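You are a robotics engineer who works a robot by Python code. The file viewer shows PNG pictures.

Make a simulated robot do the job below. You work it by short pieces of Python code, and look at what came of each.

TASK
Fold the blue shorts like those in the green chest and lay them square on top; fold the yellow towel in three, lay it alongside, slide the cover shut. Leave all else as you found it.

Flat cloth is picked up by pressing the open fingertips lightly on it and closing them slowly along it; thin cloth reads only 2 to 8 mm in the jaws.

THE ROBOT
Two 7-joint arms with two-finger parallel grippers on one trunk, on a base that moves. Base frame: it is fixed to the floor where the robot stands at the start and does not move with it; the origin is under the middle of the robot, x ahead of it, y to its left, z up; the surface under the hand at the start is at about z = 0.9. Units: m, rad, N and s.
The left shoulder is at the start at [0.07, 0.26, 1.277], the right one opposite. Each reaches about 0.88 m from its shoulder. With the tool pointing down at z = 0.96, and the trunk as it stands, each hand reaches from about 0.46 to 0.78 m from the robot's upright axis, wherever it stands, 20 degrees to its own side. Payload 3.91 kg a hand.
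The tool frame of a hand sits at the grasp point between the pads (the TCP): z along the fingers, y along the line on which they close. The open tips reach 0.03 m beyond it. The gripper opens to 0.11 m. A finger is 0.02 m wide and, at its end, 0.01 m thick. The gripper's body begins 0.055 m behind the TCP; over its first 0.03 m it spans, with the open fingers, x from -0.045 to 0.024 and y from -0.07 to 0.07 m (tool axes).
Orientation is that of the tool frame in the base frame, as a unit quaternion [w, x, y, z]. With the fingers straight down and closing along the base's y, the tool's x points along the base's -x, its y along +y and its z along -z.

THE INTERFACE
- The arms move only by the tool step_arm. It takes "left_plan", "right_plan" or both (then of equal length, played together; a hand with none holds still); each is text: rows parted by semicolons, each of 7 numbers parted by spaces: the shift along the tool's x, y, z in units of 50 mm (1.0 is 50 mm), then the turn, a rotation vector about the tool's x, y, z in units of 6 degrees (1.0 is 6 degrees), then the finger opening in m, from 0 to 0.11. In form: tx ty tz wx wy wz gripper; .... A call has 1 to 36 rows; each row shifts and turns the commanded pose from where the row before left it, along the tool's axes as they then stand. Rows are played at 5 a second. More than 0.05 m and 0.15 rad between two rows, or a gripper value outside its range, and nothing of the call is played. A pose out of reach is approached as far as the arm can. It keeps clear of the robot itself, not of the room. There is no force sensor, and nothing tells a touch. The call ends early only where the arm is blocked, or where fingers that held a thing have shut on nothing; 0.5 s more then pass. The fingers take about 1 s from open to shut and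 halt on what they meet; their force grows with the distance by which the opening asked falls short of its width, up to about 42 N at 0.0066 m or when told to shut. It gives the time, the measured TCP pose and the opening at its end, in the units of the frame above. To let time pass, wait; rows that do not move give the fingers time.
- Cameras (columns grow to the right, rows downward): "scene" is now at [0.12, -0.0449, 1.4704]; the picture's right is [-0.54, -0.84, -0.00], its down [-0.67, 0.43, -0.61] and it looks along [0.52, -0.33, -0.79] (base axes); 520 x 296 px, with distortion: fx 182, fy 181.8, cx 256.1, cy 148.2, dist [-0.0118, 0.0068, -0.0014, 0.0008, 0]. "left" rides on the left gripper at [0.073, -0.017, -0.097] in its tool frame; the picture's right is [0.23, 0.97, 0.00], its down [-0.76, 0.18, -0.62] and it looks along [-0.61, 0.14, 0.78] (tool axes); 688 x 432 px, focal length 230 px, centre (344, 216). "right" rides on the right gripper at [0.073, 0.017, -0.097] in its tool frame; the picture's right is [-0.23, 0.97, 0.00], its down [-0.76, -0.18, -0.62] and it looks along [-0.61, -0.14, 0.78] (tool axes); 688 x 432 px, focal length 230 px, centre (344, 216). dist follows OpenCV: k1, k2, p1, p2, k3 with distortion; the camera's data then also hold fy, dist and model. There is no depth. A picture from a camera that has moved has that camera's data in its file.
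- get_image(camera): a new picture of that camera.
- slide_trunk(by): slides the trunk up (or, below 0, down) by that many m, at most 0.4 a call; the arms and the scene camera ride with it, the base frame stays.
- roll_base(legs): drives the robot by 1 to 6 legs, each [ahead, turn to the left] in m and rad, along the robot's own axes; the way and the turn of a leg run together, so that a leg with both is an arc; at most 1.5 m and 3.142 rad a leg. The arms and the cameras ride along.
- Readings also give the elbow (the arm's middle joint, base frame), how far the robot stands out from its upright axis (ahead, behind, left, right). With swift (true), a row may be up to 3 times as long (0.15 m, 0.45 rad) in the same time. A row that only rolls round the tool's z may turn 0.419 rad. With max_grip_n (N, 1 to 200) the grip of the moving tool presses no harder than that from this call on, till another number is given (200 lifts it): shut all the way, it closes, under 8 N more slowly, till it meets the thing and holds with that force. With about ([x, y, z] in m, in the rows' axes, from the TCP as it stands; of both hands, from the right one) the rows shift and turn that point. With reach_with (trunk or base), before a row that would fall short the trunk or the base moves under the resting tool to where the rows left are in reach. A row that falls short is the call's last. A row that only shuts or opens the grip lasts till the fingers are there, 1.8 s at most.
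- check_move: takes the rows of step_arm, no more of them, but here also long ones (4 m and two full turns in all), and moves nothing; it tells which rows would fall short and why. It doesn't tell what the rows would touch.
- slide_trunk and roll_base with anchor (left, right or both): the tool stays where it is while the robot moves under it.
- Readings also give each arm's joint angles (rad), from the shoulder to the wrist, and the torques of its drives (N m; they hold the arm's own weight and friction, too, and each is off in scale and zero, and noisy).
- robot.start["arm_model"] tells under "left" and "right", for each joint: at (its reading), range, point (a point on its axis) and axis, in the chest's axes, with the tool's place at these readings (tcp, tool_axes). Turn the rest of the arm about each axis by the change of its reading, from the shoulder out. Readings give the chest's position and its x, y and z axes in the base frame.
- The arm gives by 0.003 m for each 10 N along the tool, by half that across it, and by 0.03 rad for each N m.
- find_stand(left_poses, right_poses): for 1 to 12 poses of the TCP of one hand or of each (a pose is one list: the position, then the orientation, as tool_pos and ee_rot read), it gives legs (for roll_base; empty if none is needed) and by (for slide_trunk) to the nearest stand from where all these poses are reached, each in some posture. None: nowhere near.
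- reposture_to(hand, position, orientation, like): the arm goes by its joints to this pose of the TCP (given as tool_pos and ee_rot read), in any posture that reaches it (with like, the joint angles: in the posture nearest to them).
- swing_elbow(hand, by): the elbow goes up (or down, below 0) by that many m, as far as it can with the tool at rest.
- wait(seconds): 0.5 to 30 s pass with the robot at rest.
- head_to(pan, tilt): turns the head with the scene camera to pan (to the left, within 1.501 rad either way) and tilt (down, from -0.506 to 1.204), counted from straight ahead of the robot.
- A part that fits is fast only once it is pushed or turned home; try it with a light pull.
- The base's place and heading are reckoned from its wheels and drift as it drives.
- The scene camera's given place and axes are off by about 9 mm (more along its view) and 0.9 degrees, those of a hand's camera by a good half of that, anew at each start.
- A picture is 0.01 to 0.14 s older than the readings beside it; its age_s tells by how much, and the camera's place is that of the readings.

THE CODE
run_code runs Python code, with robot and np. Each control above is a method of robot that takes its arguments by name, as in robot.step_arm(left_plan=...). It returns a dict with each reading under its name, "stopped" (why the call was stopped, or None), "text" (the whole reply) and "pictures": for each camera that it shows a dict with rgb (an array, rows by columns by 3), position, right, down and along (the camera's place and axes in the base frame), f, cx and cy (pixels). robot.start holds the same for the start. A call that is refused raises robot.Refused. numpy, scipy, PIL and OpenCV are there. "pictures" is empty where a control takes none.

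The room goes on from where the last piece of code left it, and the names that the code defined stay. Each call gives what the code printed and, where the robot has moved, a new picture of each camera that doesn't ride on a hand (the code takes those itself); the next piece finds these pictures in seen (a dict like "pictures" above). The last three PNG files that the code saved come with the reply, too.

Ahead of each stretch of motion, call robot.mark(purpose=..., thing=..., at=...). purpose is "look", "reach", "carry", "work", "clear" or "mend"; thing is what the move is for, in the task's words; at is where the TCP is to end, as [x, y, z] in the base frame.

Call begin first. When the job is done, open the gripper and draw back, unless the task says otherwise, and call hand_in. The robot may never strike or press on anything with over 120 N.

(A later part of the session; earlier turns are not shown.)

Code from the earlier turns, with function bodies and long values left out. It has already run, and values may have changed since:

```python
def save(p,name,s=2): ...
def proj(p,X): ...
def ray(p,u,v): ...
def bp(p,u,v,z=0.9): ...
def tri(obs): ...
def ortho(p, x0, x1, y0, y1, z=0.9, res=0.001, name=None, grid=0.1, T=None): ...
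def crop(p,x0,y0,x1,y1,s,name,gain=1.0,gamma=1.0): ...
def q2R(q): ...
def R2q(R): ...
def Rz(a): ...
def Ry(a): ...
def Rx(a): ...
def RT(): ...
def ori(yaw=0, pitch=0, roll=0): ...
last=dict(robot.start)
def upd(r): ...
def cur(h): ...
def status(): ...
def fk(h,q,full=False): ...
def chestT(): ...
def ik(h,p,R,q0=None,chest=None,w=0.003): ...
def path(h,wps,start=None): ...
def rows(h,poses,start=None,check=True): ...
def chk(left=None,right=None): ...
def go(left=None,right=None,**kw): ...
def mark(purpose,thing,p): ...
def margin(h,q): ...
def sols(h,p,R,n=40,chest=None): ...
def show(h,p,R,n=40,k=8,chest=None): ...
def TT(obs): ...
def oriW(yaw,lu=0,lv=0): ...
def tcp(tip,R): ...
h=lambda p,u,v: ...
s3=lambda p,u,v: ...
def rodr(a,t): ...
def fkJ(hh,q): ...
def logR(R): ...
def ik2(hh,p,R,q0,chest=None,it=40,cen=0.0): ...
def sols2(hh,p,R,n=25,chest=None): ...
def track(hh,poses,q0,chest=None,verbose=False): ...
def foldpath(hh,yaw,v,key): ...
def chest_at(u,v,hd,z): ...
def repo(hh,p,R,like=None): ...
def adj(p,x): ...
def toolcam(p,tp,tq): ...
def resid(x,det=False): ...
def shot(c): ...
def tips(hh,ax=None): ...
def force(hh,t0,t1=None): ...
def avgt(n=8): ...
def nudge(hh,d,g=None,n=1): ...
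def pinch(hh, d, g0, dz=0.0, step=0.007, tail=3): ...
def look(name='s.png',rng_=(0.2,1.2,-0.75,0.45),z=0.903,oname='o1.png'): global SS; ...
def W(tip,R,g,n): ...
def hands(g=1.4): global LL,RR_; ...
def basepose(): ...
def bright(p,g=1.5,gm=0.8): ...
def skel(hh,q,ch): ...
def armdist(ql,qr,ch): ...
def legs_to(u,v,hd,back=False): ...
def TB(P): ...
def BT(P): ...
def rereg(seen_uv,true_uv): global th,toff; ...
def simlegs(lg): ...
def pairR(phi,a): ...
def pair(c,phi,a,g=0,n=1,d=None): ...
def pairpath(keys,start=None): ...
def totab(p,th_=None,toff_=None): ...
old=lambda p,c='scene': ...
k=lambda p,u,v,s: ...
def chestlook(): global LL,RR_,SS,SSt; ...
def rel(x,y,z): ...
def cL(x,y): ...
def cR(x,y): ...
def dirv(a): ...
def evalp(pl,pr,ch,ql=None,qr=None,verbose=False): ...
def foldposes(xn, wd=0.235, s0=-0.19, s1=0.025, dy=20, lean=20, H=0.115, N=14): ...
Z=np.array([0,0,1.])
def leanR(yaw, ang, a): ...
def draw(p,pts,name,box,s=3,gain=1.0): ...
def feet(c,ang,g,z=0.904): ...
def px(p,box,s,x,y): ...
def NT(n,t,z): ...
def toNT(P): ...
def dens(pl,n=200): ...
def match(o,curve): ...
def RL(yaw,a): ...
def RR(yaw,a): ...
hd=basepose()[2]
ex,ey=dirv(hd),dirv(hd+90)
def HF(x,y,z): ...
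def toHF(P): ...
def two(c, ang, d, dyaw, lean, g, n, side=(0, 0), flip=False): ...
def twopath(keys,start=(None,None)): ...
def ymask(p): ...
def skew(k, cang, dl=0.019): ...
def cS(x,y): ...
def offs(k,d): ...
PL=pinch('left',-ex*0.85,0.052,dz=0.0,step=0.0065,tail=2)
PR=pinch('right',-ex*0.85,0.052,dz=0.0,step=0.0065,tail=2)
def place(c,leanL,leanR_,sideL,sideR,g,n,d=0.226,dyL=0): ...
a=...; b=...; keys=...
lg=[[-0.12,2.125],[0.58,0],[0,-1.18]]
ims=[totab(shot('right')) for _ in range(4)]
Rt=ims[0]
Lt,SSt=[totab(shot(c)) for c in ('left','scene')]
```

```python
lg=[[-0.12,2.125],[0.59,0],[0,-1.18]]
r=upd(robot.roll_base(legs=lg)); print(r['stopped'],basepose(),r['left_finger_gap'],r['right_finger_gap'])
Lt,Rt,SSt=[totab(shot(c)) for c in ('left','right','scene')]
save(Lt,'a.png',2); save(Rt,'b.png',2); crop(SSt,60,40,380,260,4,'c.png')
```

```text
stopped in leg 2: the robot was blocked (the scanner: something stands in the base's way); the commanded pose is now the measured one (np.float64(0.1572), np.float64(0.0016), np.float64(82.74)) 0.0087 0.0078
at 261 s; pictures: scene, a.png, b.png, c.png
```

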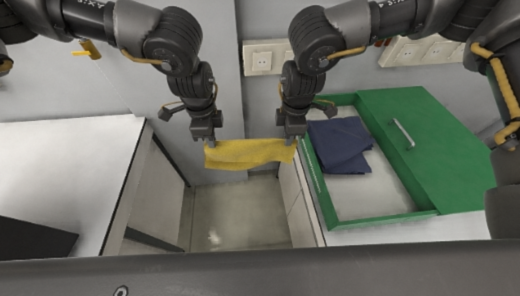

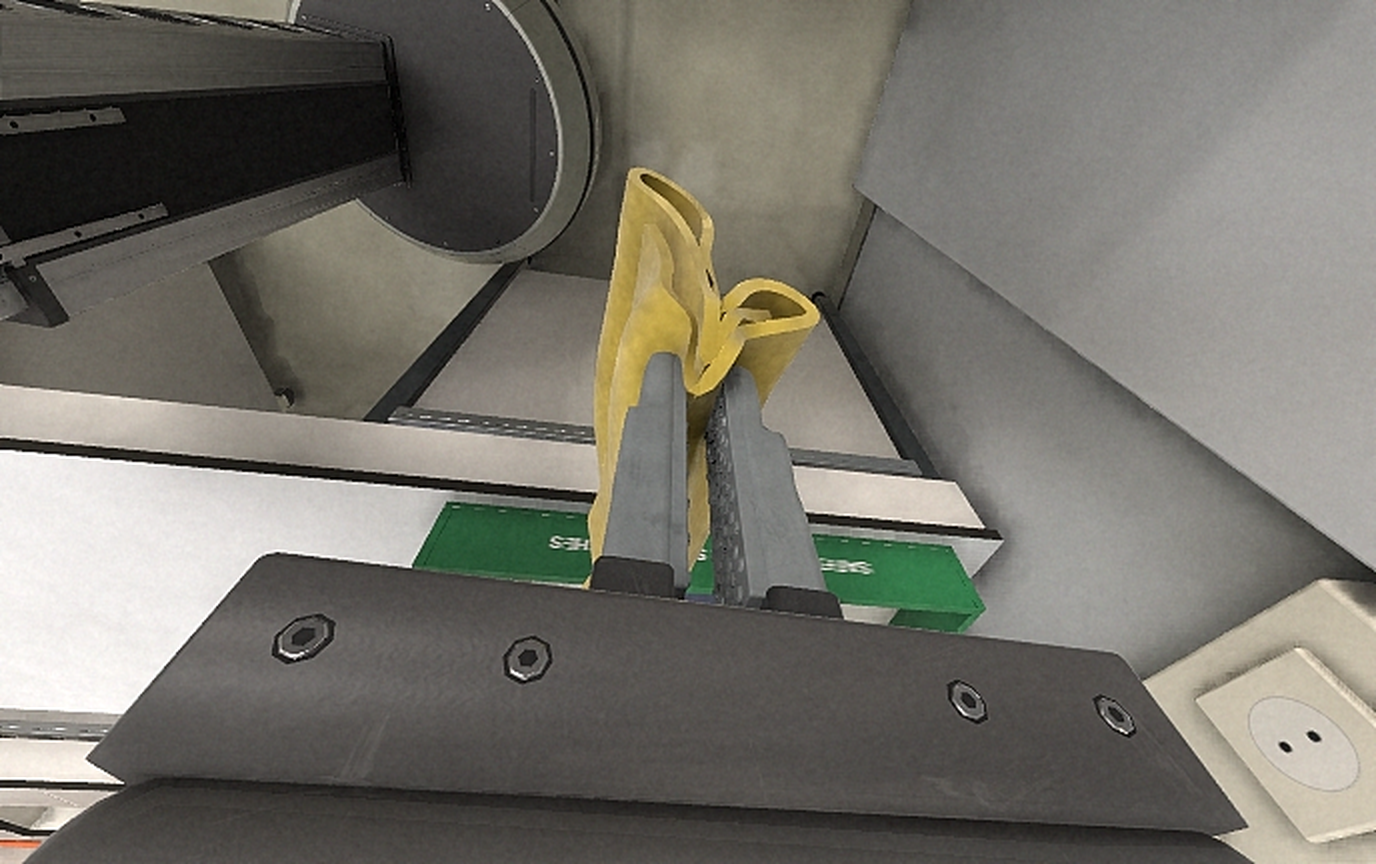

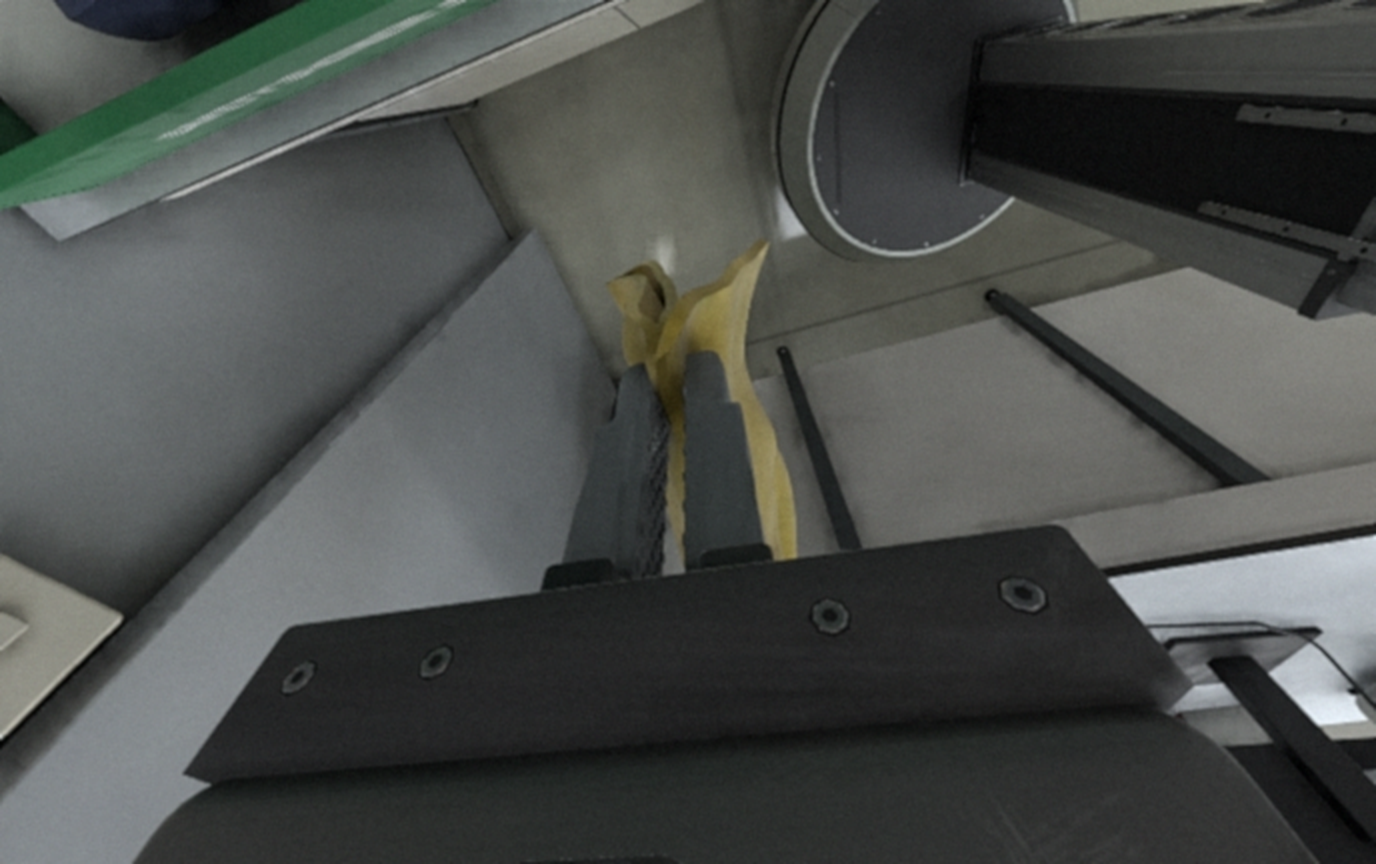

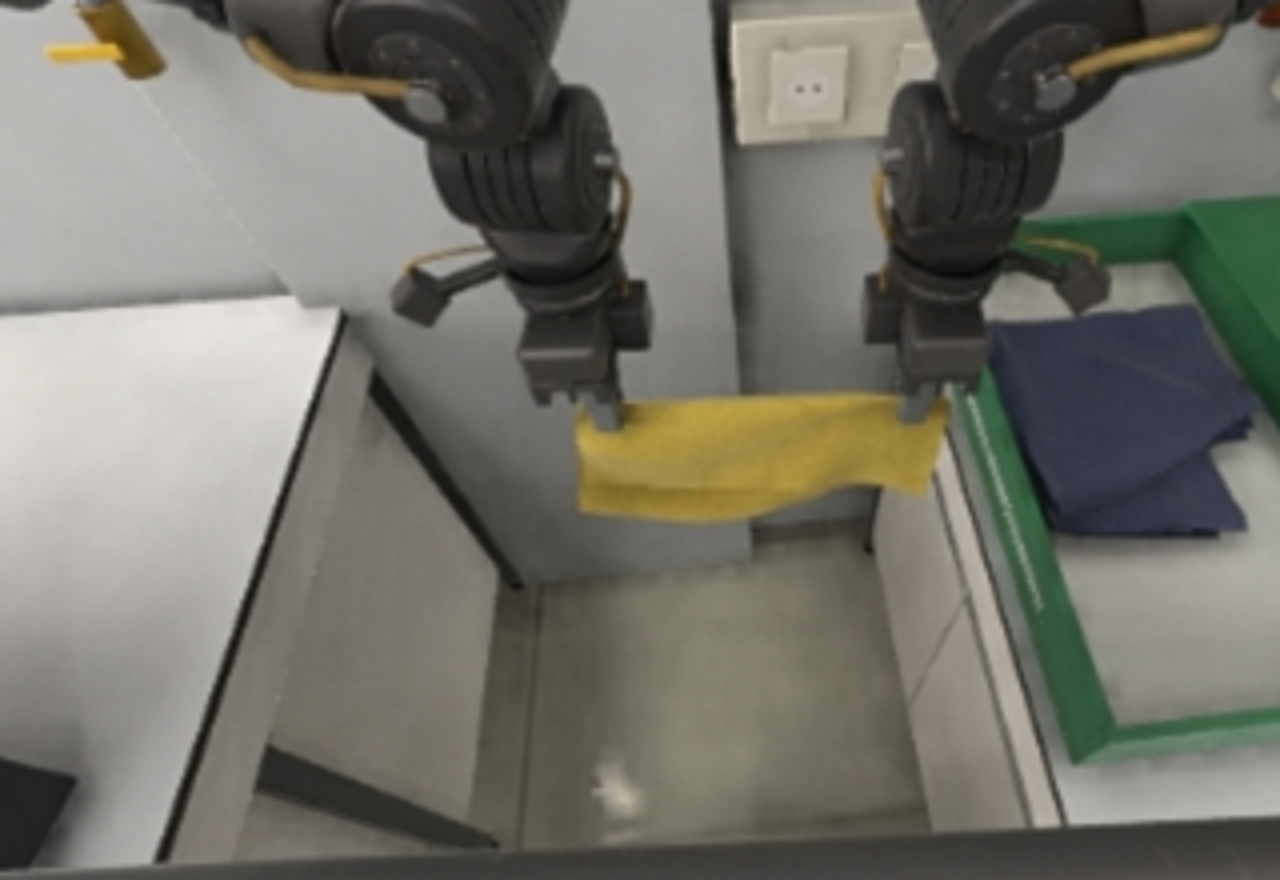

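```python
def cS(x,y): return px(SSt,(60,40),4,x,y)
c1=bp(*cS(1075,765),0.9); c2=bp(*cS(1116,724),0.9874); print(c1,c2)
e1,e2=bp(*cS(1062,825),0.9),bp(*cS(962,497),0.9); w1,w2=bp(*cS(1116,724),0.9874),bp(*cS(990,370),0.9874)
t1,t2=bp(*h(Lt,0,437),0.9),bp(*h(Lt,1002,538),0.9); t3=bp(*h(Lt,0,448),0.9)
print(e1,e2,w1,w2,t1,t3,t2,bp(*h(Lt,447,503),0.9),bp(*h(Lt,950,546),0.9))
for a,b in [(e1,e2),(w1,w2),(t3,t2)]: print(np.degrees(np.arctan2(b[1]-a[1],b[0]-a[0])))
crop(Rt,285,100,405,200,10,'b.png',2.2); crop(Lt,285,75,425,205,8,'a.png',1.2)
```

```text
[0.45418767 0.21423011 0.9       ] [0.46380668 0.22611119 0.9874    ]
[0.42421611 0.17120031 0.9       ] [0.44171146 0.49747013 0.9       ] [0.46380668 0.22611119 0.9874    ] [0.48917623 0.60049375 0.9874    ] [ 0.39576842 -0.23928121  0.9       ] [ 0.41234902 -0.25243702  0.9       ] [0.45846913 0.89428123 0.9       ] [0.4568466  0.20896952 0.9       ] [0.48009236 0.83632972 0.9       ]
86.93060557388499
86.1233523080029
87.69685015253273
at 261 s; pictures: b.png, a.png
```

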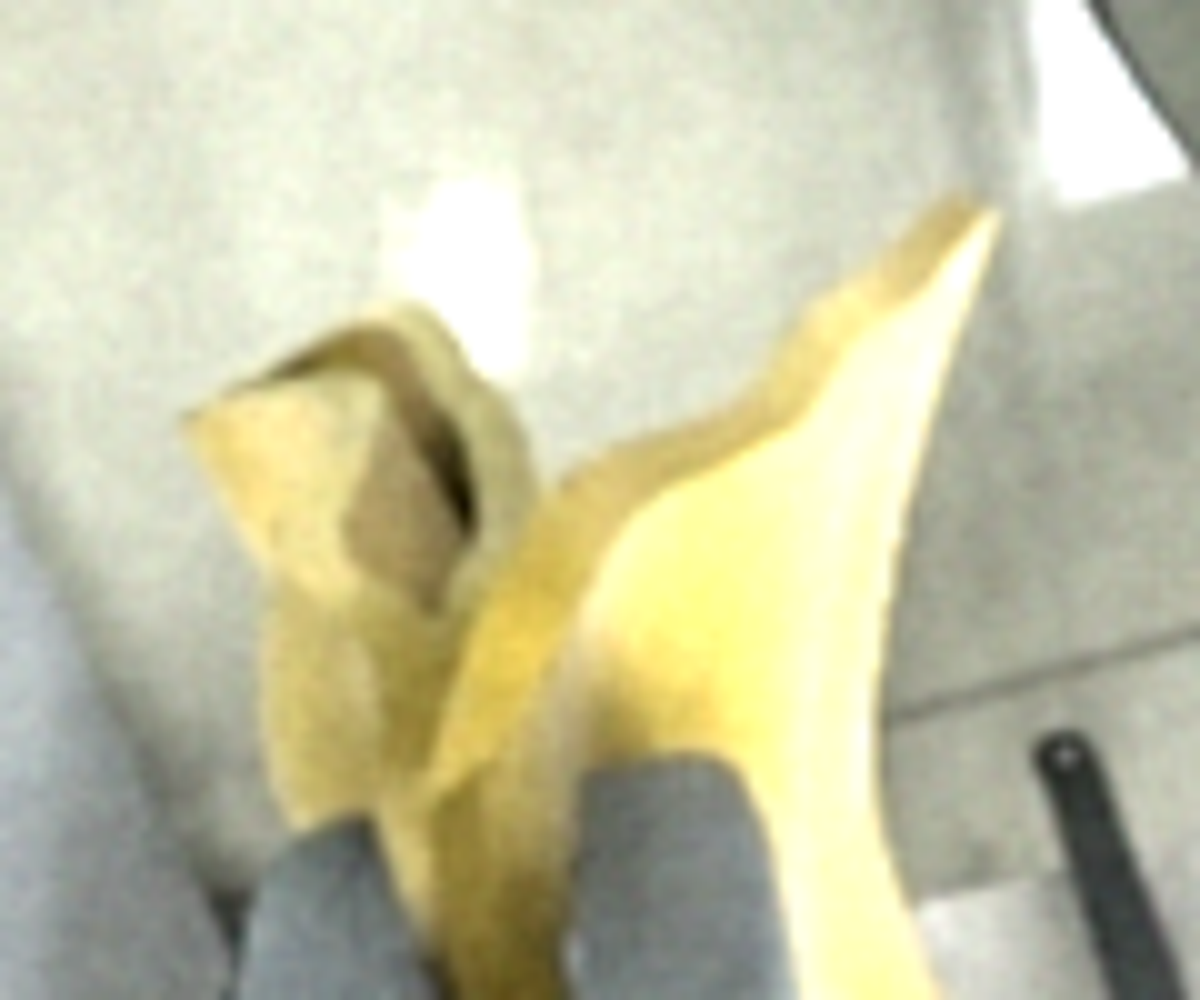

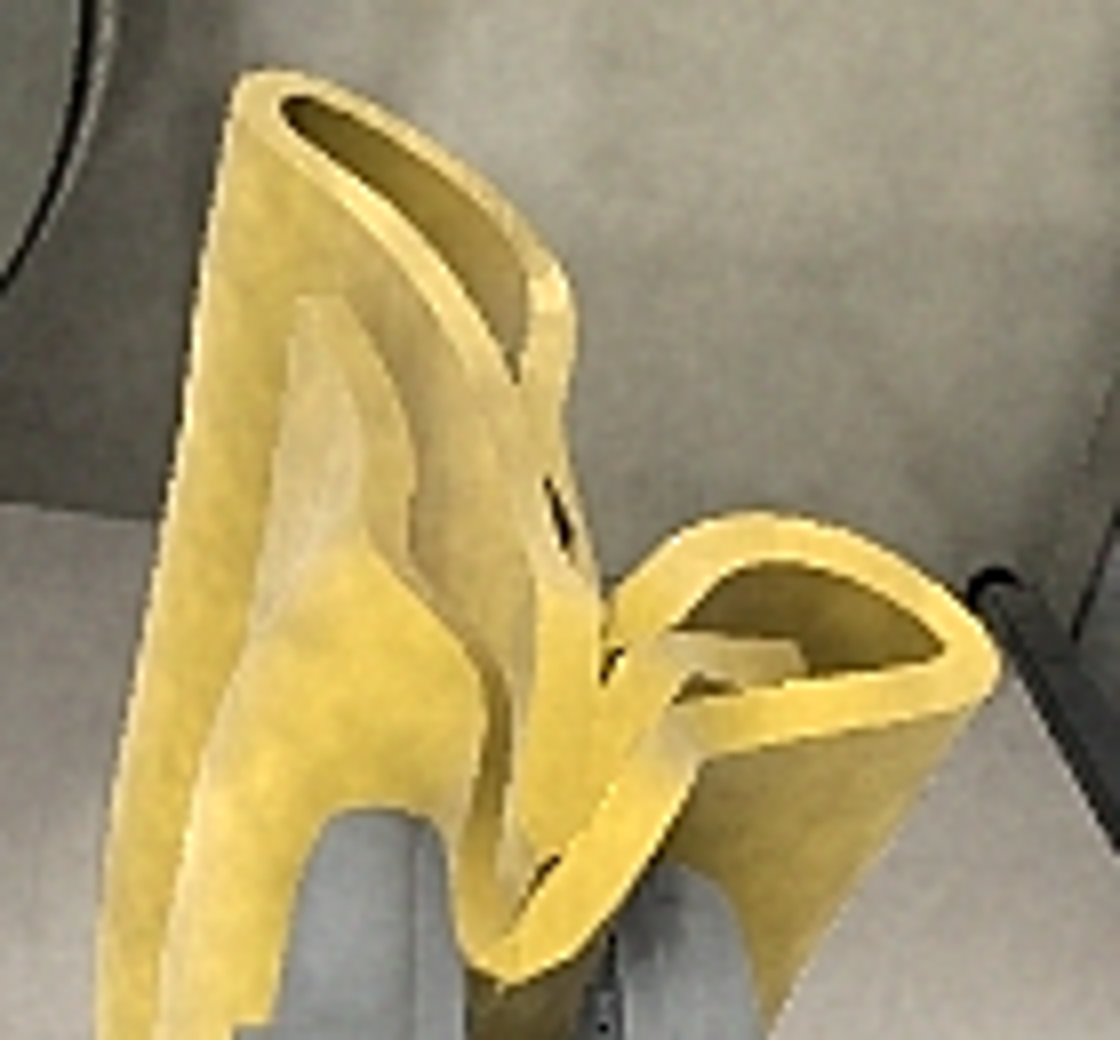

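```python
rereg([c1[:2],c2[:2],(0.4568,0.2090),(0.4801,0.8363),(0.4892,0.6005)],[(0.4236,0.2355),(0.4345,0.2475),(0.4236,0.2355),(0.4257,0.8672),(0.4357,0.6228)])
u,v,hh_=basepose(); print(np.hypot(u-0.44,v-0.087))
for lg in ([[0,0.42],[0.165,0],[0,-1.51]],[[-0.04,0.42],[0.2,0],[0,-1.51]],[[0.04,0.6],[0.13,-0.3],[0,-1.4]]):
    print(lg); simlegs(lg)
```

```text
dth -2.393487107136518
resid [[-0.0002, -0.003], [0.0013, -0.004], [-0.0005, 0.0029], [0.0057, 0.0042], [-0.0063, -0.0001]] (np.float64(0.1346), np.float64(0.0134), np.float64(85.13))
0.3141434704080287
[[0, 0.42], [0.165, 0], [0, -1.51]]
  -> 0.135 0.013 109.2 min leg dist 0.314
  -> 0.08 0.169 109.2 min leg dist 0.315
  -> 0.08 0.169 22.7 min leg dist 0.369
[[-0.04, 0.42], [0.2, 0], [0, -1.51]]
  -> 0.14 -0.026 109.2 min leg dist 0.315
  -> 0.074 0.163 109.2 min leg dist 0.321
  -> 0.074 0.163 22.7 min leg dist 0.374
[[0.04, 0.6], [0.13, -0.3], [0, -1.4]]
  -> 0.126 0.052 119.5 min leg dist 0.311
  -> 0.08 0.173 102.3 min leg dist 0.318
  -> 0.08 0.173 22.1 min leg dist 0.370
at 261 s; pictures: none, as the robot has not moved
```

```python
status(); print([k for k in last if 'elbow' in k], BT(np.array(last['left_elbow'])) if 'left_elbow' in last else '')
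Lt,Rt,SSt=[totab(shot(c)) for c in ('left','right','scene')]
for z in (0.9,1.1,1.3): print(z,bp(SSt,79,234,z).round(3),bp(SSt,0,215,z).round(3),bp(SSt,68,255,z).round(3))
for z in (0.9,0.91): print('R',bp(*h(Rt,1318,630),z).round(3),bp(*h(Rt,1168,650),z).round(3),bp(*h(Rt,1240,662),z).round(3),bp(*h(Rt,1110,572),z).round(3))
crop(Rt,520,260,688,432,6,'b.png',1.8); crop(SSt,0,100,160,296,5,'c.png',1.3)
```

```text
left p [0.0619 0.4801 1.1871] z [ 0.005 -0.003 -1.   ] y [ 0.1    0.995 -0.003] gap 0.0087 q [1.92, 0.271, -1.937, 1.998, -1.183, 0.199, 1.688]
right p [0.2876 0.4604 1.1858] z [-0.002 -0.002 -1.   ] y [-0.096 -0.995  0.002] gap 0.0078 q [1.897, 0.29, -1.909, 2.004, -1.218, 0.187, 1.707]
t 261.3 stopped stopped in leg 2: the robot was blocked (the scanner: something stands in the base's way); the commanded pose is now the measured one base [0.2015, -0.0793, 1.033] chest [0.2016, -0.0768, 1.4154] out [0.51, 0.28, 0.4, 0.41]
['left_elbow', 'right_elbow'] [-0.16295456  0.46618617  1.532     ]
0.9 [-0.451  0.344  0.9  ] [-0.763  0.452  0.9  ] [-0.459  0.28   0.9  ]
1.1 [-0.279  0.284  1.1  ] [-0.5    0.362  1.1  ] [-0.284  0.239  1.1  ]
1.3 [-0.106  0.225  1.3  ] [-0.238  0.271  1.3  ] [-0.109  0.198  1.3  ]
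R [-0.621 -0.297  0.9  ] [-0.617 -0.088  0.9  ] [-0.707 -0.22   0.9  ] [-0.338  0.053  0.9  ]
R [-0.595 -0.277  0.91 ] [-0.591 -0.074  0.91 ] [-0.679 -0.202  0.91 ] [-0.32   0.063  0.91 ]
at 261 s; pictures: b.png, c.png
```

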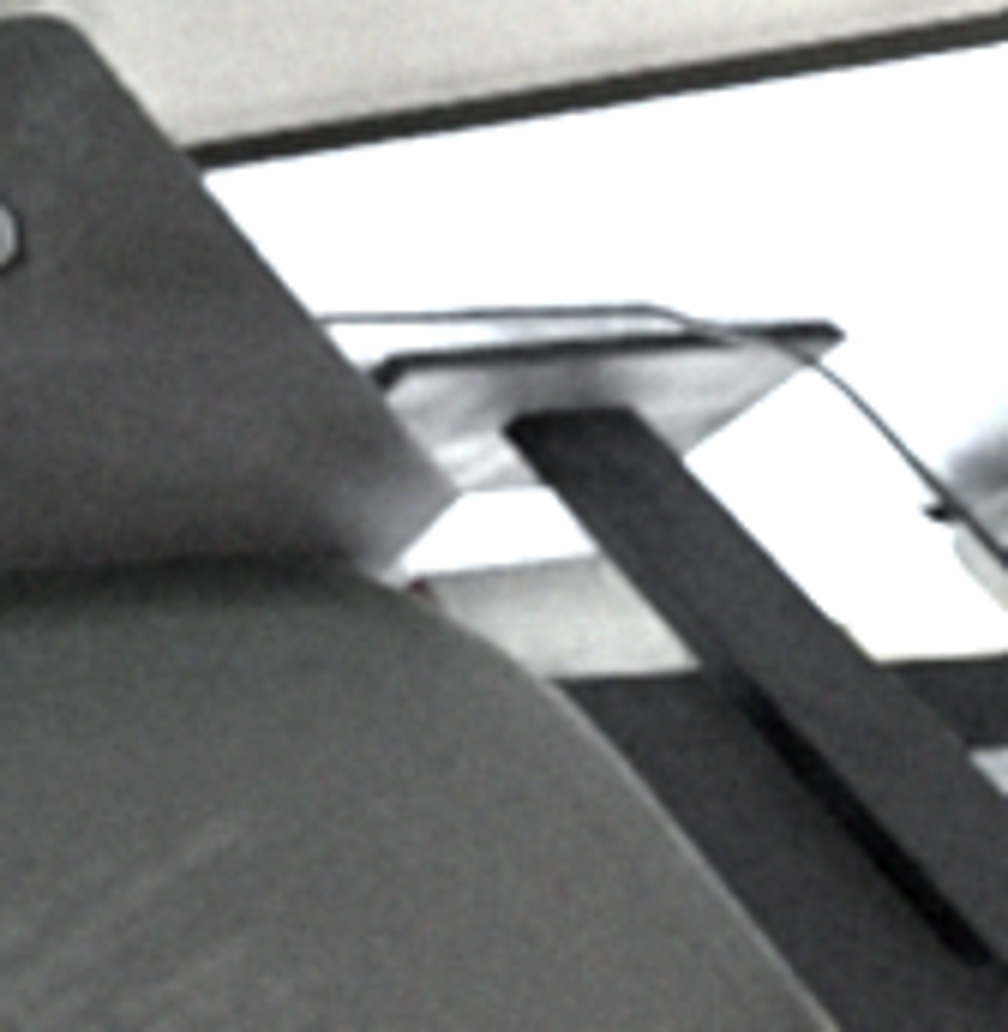

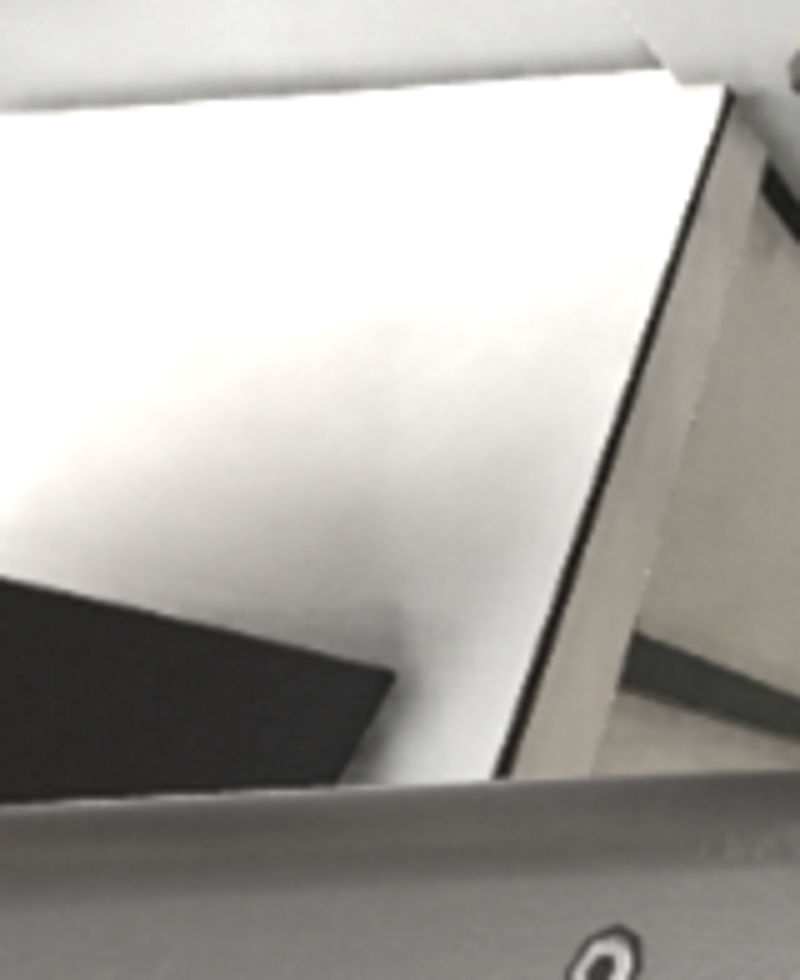

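```python
mark('carry','yellow towel',[0.595,0.35,0.96])
lg=[[0,0.43],[0.168,0],[0,-1.51]]
r=upd(robot.roll_base(legs=lg)); print(r['stopped'],basepose(),r['left_finger_gap'],r['right_finger_gap'])
Lt,Rt,SSt=[totab(shot(c)) for c in ('left','right','scene')]
save(Lt,'a.png',2); save(Rt,'b.png',2); crop(SSt,60,40,380,260,4,'c.png')
```

```text
stopped in leg 1: the robot was blocked (the scanner: something stands in the base's way); the commanded pose is now the measured one (np.float64(0.1336), np.float64(0.0154), np.float64(85.59)) 0.0087 0.0078
at 264 s; pictures: scene, a.png, b.png, c.png
```

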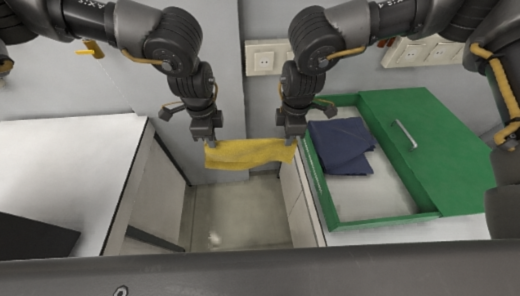

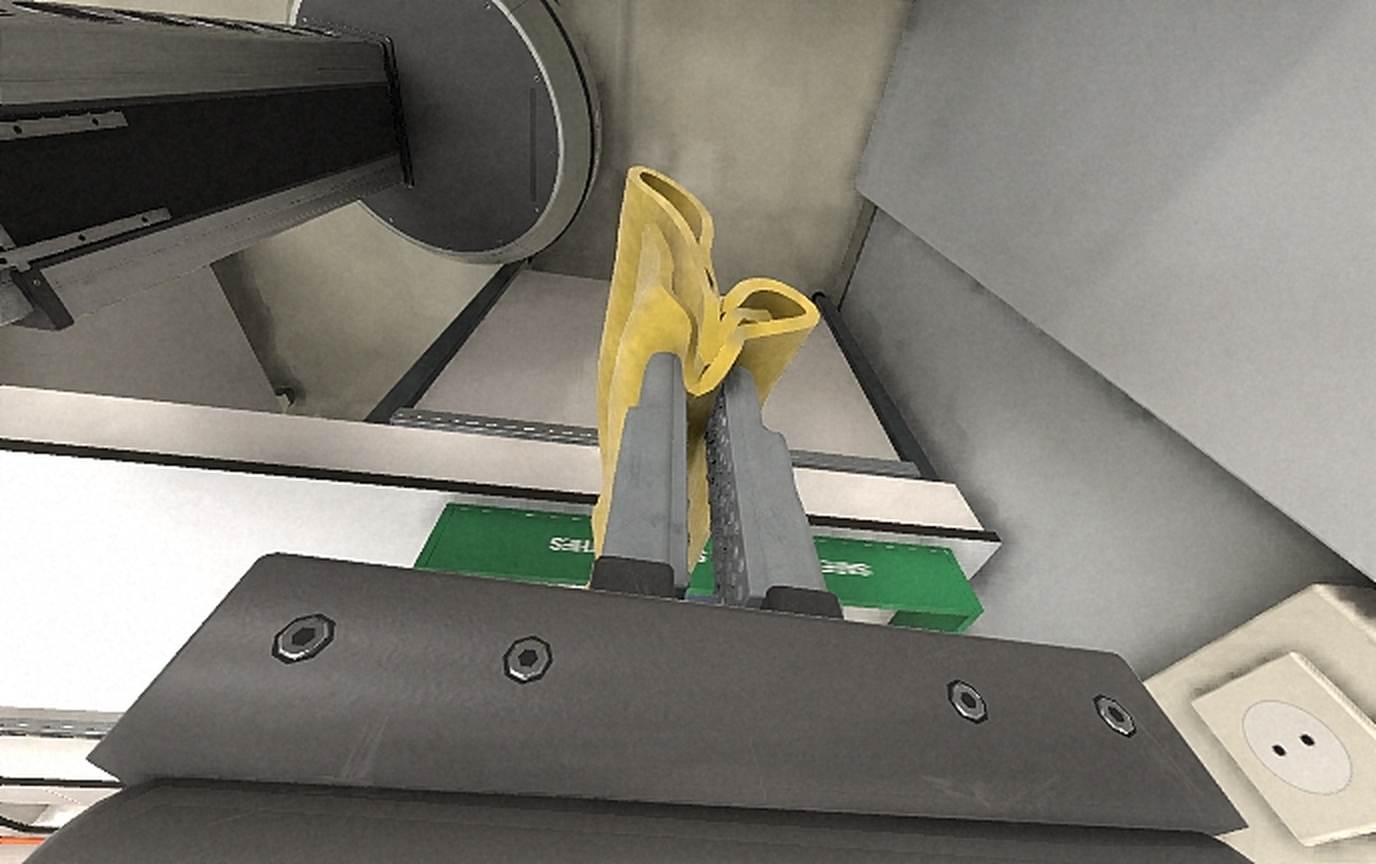

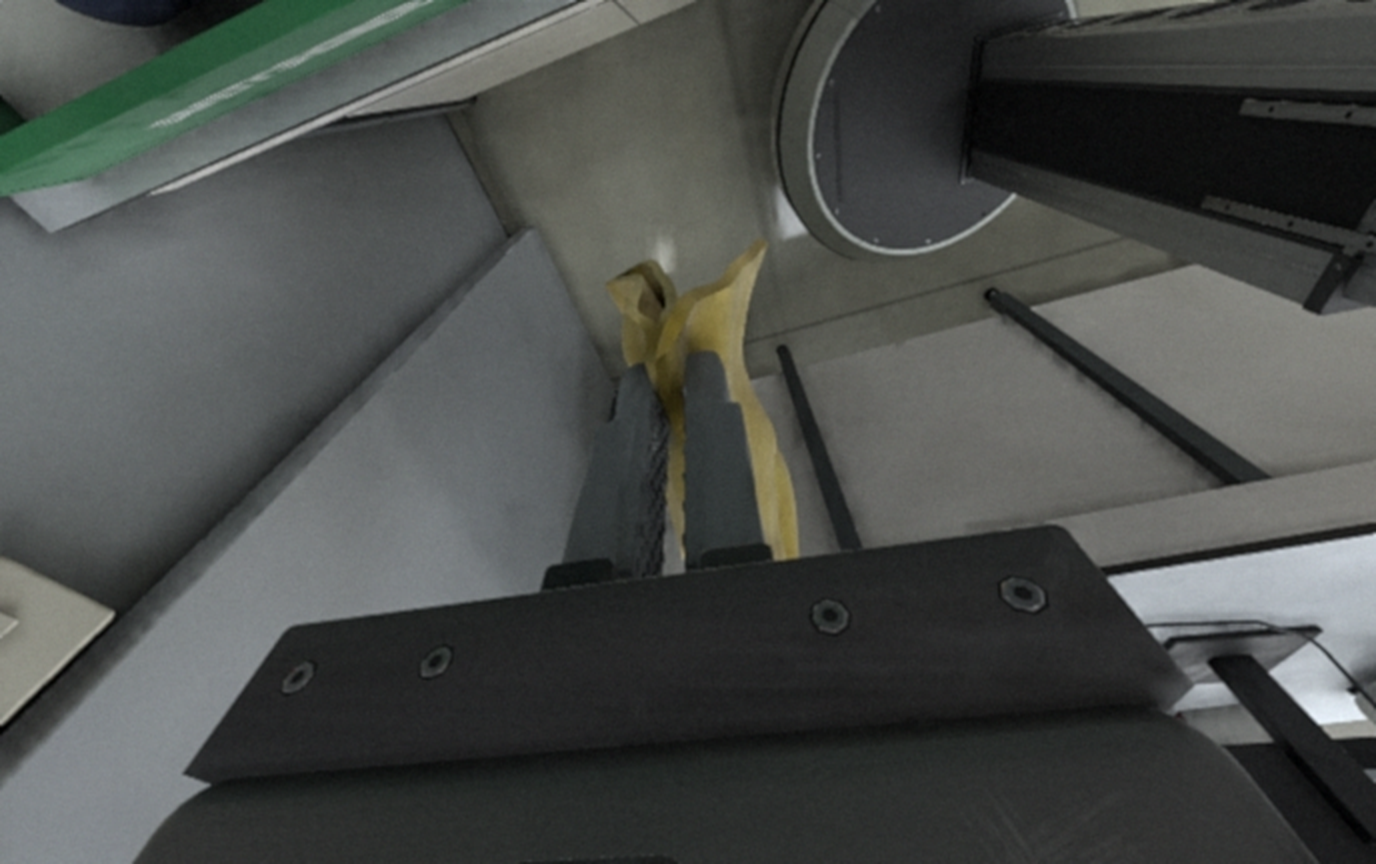

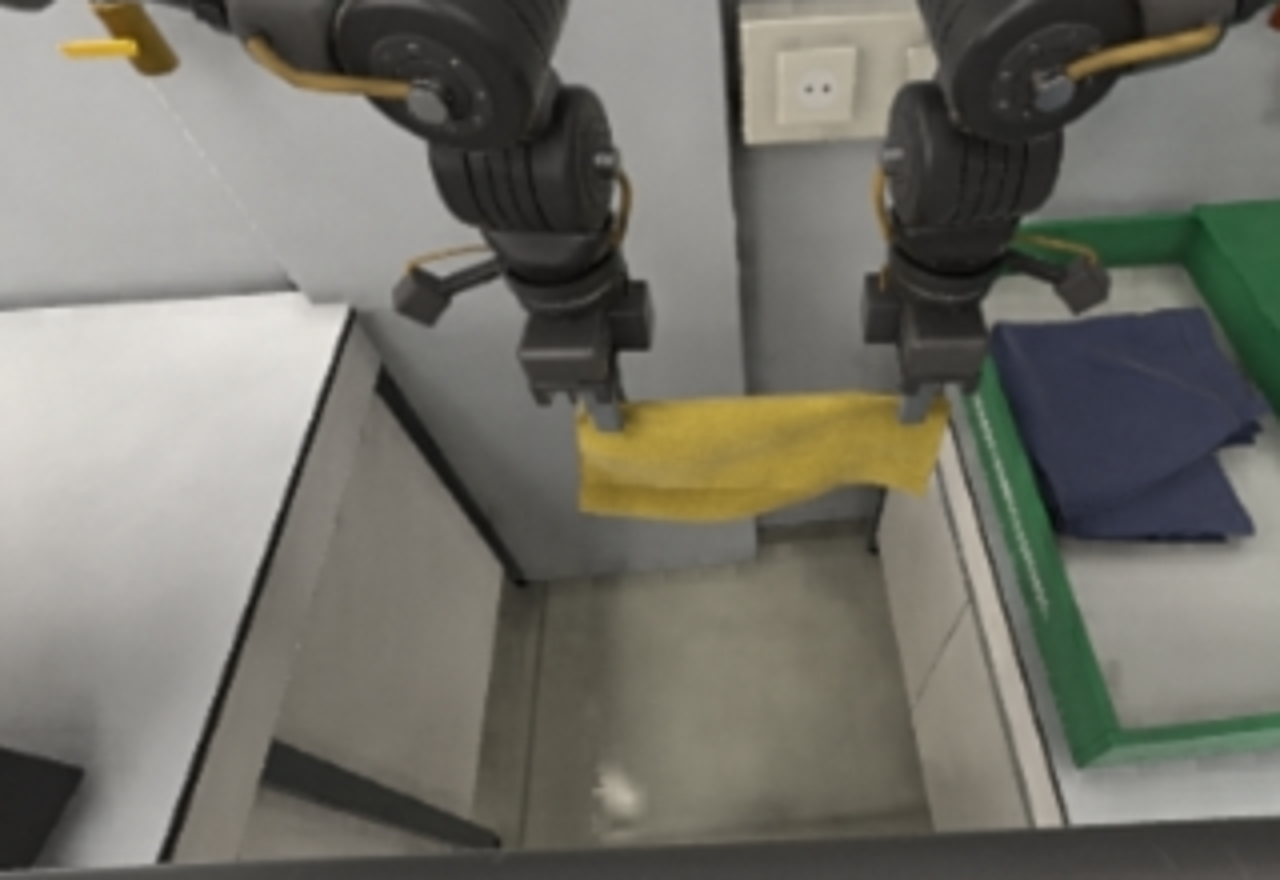

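```python
mark('mend','yellow towel',[0.17,0.36,1.19])
r=upd(robot.roll_base(legs=[[-0.11,0]])); print(r['stopped'],basepose())
if r['stopped'] is None:
    mark('carry','yellow towel',[0.595,0.35,0.96])
    lg=[[0,0.29],[0.275,0],[0,-1.39]]; simlegs(lg)
    r=upd(robot.roll_base(legs=lg)); print(r['stopped'],basepose(),r['left_finger_gap'],r['right_finger_gap'])
Lt,Rt,SSt=[totab(shot(c)) for c in ('left','right','scene')]
save(Lt,'a.png',2); save(Rt,'b.png',2); crop(SSt,60,40,380,260,4,'c.png')
```

```text
None (np.float64(0.1237), np.float64(-0.0942), np.float64(85.76))
  -> 0.124 -0.094 102.4 min leg dist 0.365
  -> 0.065 0.174 102.4 min leg dist 0.348
  -> 0.065 0.174 22.7 min leg dist 0.385
None (np.float64(0.071), np.float64(0.1706), np.float64(23.65)) 0.0084 0.0078
at 273 s; pictures: scene, a.png, b.png, c.png
```

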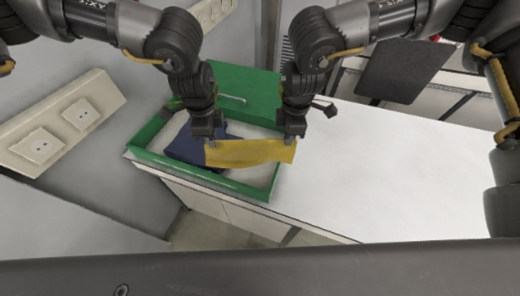

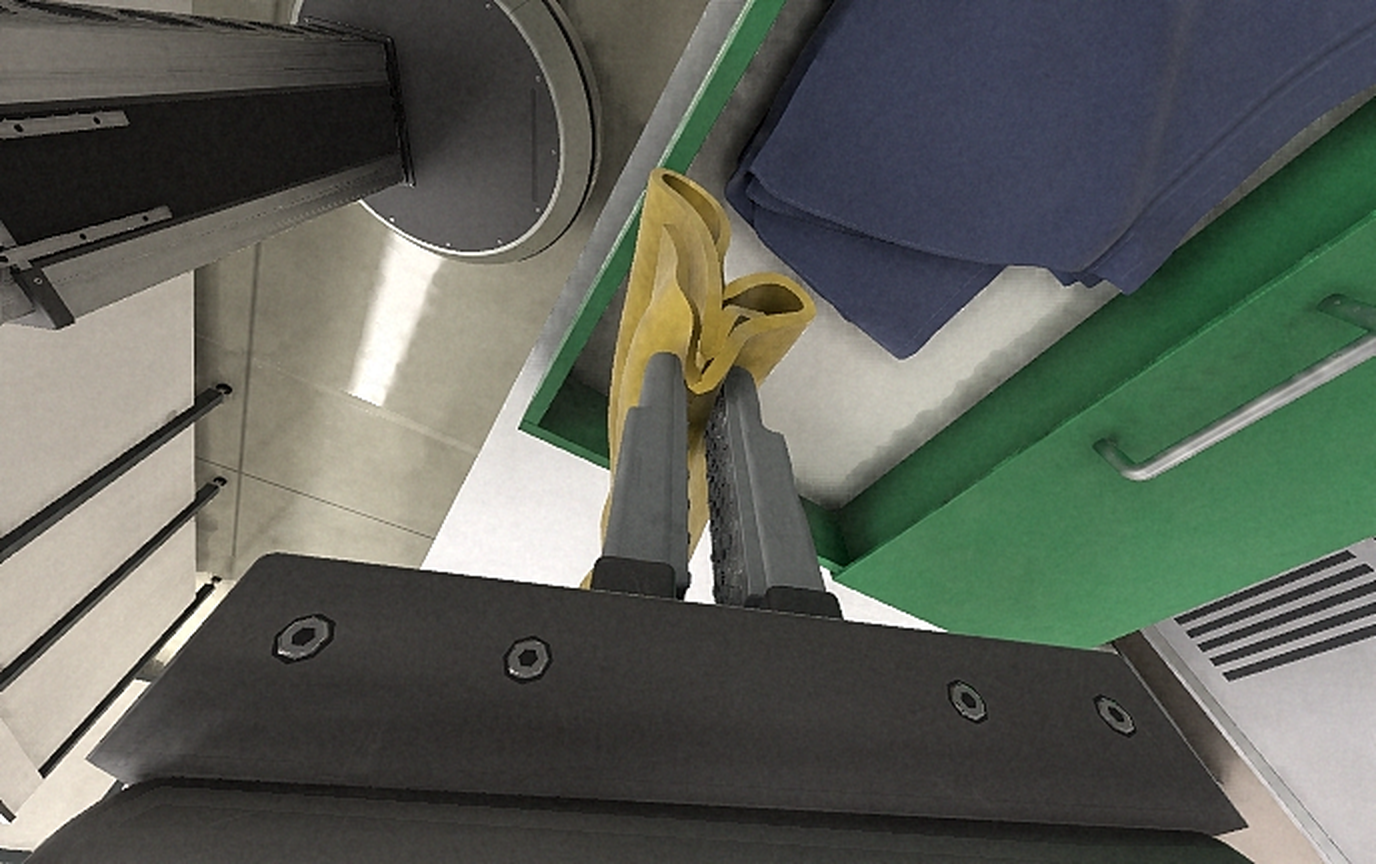

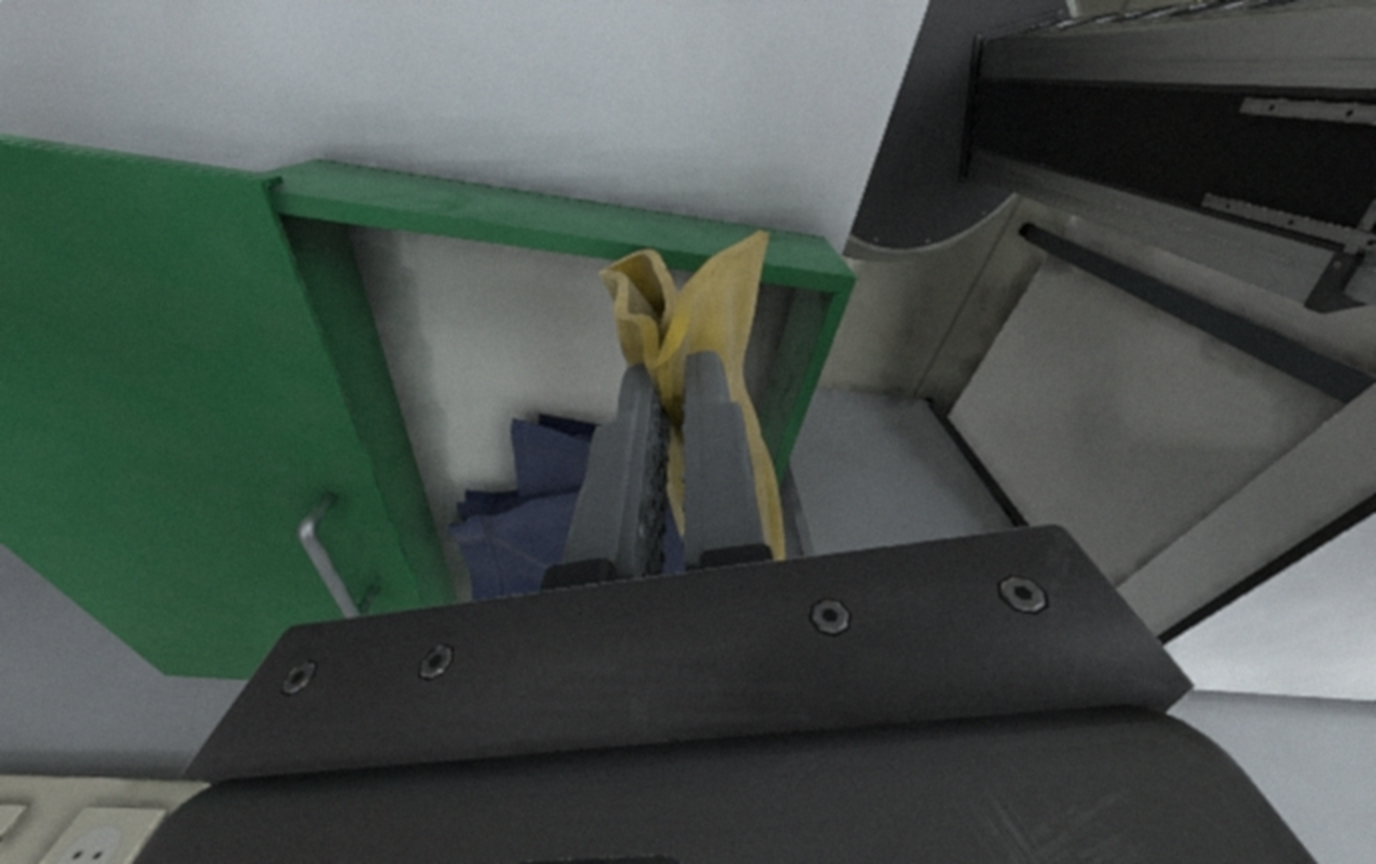

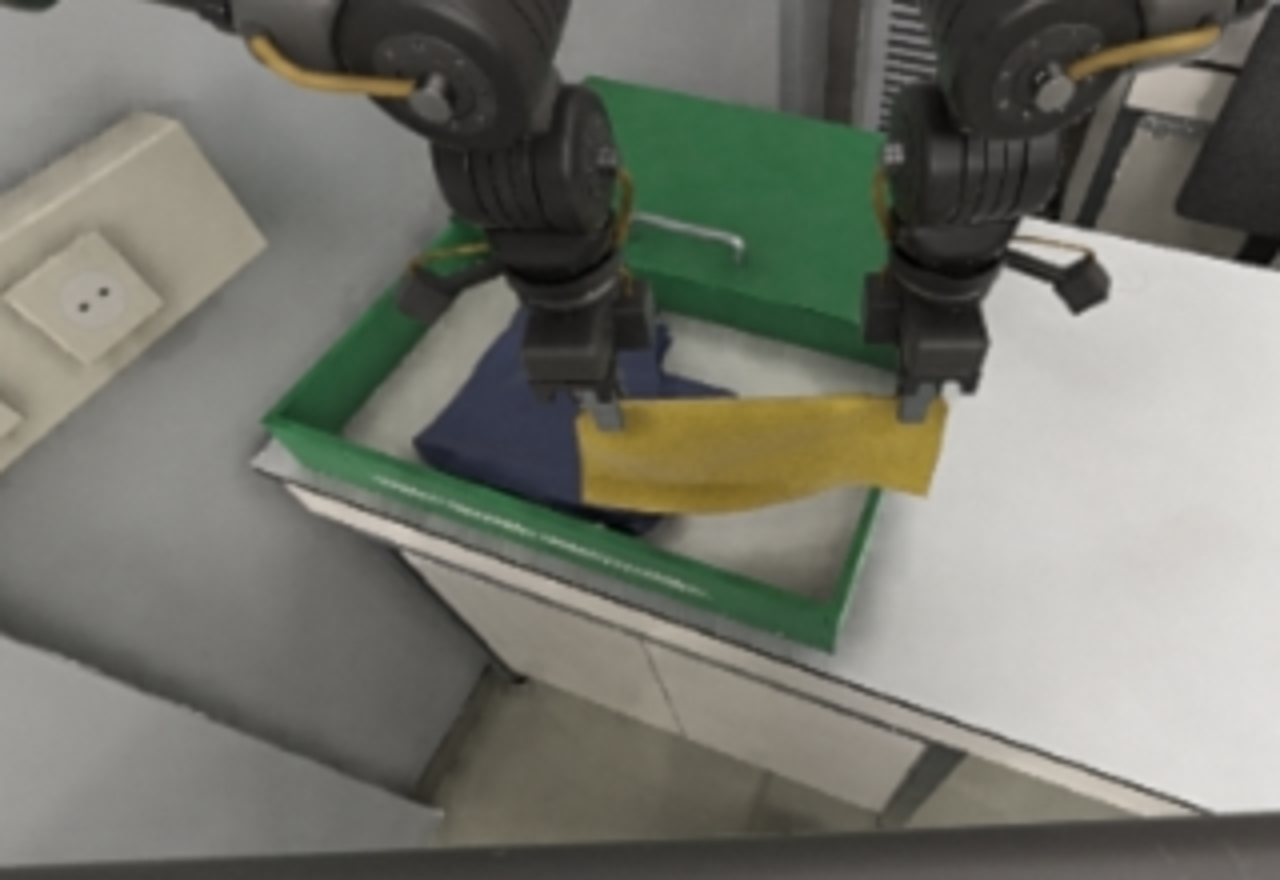

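```python
def cS(x,y): return px(SSt,(60,40),4,x,y)
X1,r1=tri([h(Lt,519,428),h(Rt,857,279)]); X2,r2=tri([h(Lt,541,423),h(Rt,834,293)]); print(X1,r1,X2,r2)
X3=bp(*h(Rt,824,238),0.9); X3b=bp(*cS(833,650),0.9); X4=bp(*cS(263,422),0.988); print(X3,X3b,X4)
fa,fb=bp(*h(Lt,519,428),0.988),bp(*h(Lt,753,0),0.988); sa,sb=bp(*h(Rt,834,293),0.988),bp(*h(Rt,280,213),0.988)
print('front',np.degrees(np.arctan2(*(fb-fa)[1::-1])),'side',np.degrees(np.arctan2(*(sb-sa)[1::-1])),fb,sb)
L1=np.linalg.norm(fb-X1); L2=np.linalg.norm(sb-X2)
rereg([X1[:2],X2[:2],X3[:2],X3b[:2],X4[:2],fb[:2],sb[:2]],[(0.4236,0.2355),(0.4345,0.2475),(0.4236,0.2355),(0.4236,0.2355),(0.4257,0.8672),(0.4245,0.2355+L1),(0.4345+L2,0.2465)])
Lt,Rt,SSt=[totab(shot(c)) for c in ('left','right','scene')]
for nm,ob in [('cover corner',[h(Lt,832,582),h(Rt,263,181)]),('post',[h(Lt,1103,447),h(Rt,328,500),cS(738,262)]),('bend',[h(Lt,1137,472),h(Rt,305,532),cS(739,241)]),('post2',[h(Lt,1330,305),h(Rt,373,593)]),('shorts',[h(Lt,905,359),h(Rt,514,420)]),('inner far right floor',[h(Lt,835,508),h(Rt,349,226)])]:
    X,res=tri(ob); print(nm,X.round(4),res)
print('model corner',bp(*h(Rt,540,415),0.915).round(3),bp(*h(Rt,595,424),0.915).round(3))
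print('shorts edge',[bp(*h(Lt,*q),0.935).round(3) for q in [(727,192),(760,242),(830,300),(905,359)]])
print('back wall foot',[bp(*h(Lt,*q),0.908).round(3) for q in [(850,500),(1000,390),(1250,193)]],[bp(*h(Rt,*q),0.908).round(3) for q in [(352,230),(400,400)]])
status()
```

```text
[0.4209601  0.25298157 0.98745229] [array([1.4, 0. ]), array([ 1.7, -0.2])] [0.43233718 0.26506626 0.98513825] [array([0.6, 0. ]), array([ 0.7, -0.1])]
[0.42328931 0.25267755 0.9       ] [0.42761333 0.25547167 0.9       ] [0.41262769 0.88141196 0.988     ]
front 91.82809385010836 side 1.0704238604103709 [0.40976134 0.54717983 0.988     ] [0.76588869 0.27057674 0.988     ]
dth 1.3093606788732324
resid [[0.001, -0.0009], [0.0004, -0.0004], [-0.0009, 0.0004], [-0.0061, -0.0002], [-0.0012, 0.0037], [0.0059, -0.0031], [0.0009, 0.0006]] (np.float64(0.0706), np.float64(0.1615), np.float64(22.34))
cover corner [0.7671 0.2283 0.9925] [array([-0.1, -0.1]), array([-0.3,  0.1])]
post [0.8135 0.4842 0.994 ] [array([3.2, 1.2]), array([ 0.4, -0.2]), array([0.2, 0.7])]
bend [0.814  0.4854 1.0258] [array([2.5, 2.6]), array([-0. , -1.4]), array([-0.6,  0.6])]
post2 [0.8112 0.6241 0.9929] [array([3.9, 1.4]), array([ 1.6, -1.4])]
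shorts [0.673  0.4342 0.9185] [array([-0., -0.]), array([-0.,  0.])]
inner far right floor [0.7641 0.2662 0.9245] [array([2.6, 1.7]), array([ 4.8, -1.5])]
model corner [0.649 0.427 0.915] [0.596 0.431 0.915]
shorts edge [array([0.464, 0.455, 0.935]), array([0.502, 0.442, 0.935]), array([0.573, 0.439, 0.935]), array([0.661, 0.437, 0.935])]
back wall foot [array([0.776, 0.275, 0.908]), array([0.78 , 0.46 , 0.908]), array([0.774, 0.657, 0.908])] [array([0.781, 0.278, 0.908]), array([0.782, 0.433, 0.908])]
left p [0.4528 0.4349 1.1861] z [-0.005 -0.011 -1.   ] y [ 0.935  0.355 -0.008] gap 0.0084 q [1.915, 0.271, -1.937, 1.99, -1.182, 0.201, 1.672]
right p [0.5373 0.2259 1.1851] z [-0.004 -0.    -1.   ] y [-0.934 -0.357  0.004] gap 0.0078 q [1.894, 0.291, -1.908, 2.002, -1.22, 0.185, 1.714]
t 272.4 stopped None base [0.2131, 0.0898, -0.04] chest [0.2129, 0.0886, 1.4154] out [0.52, 0.28, 0.4, 0.41]
at 273 s; pictures: none, as the robot has not moved
```

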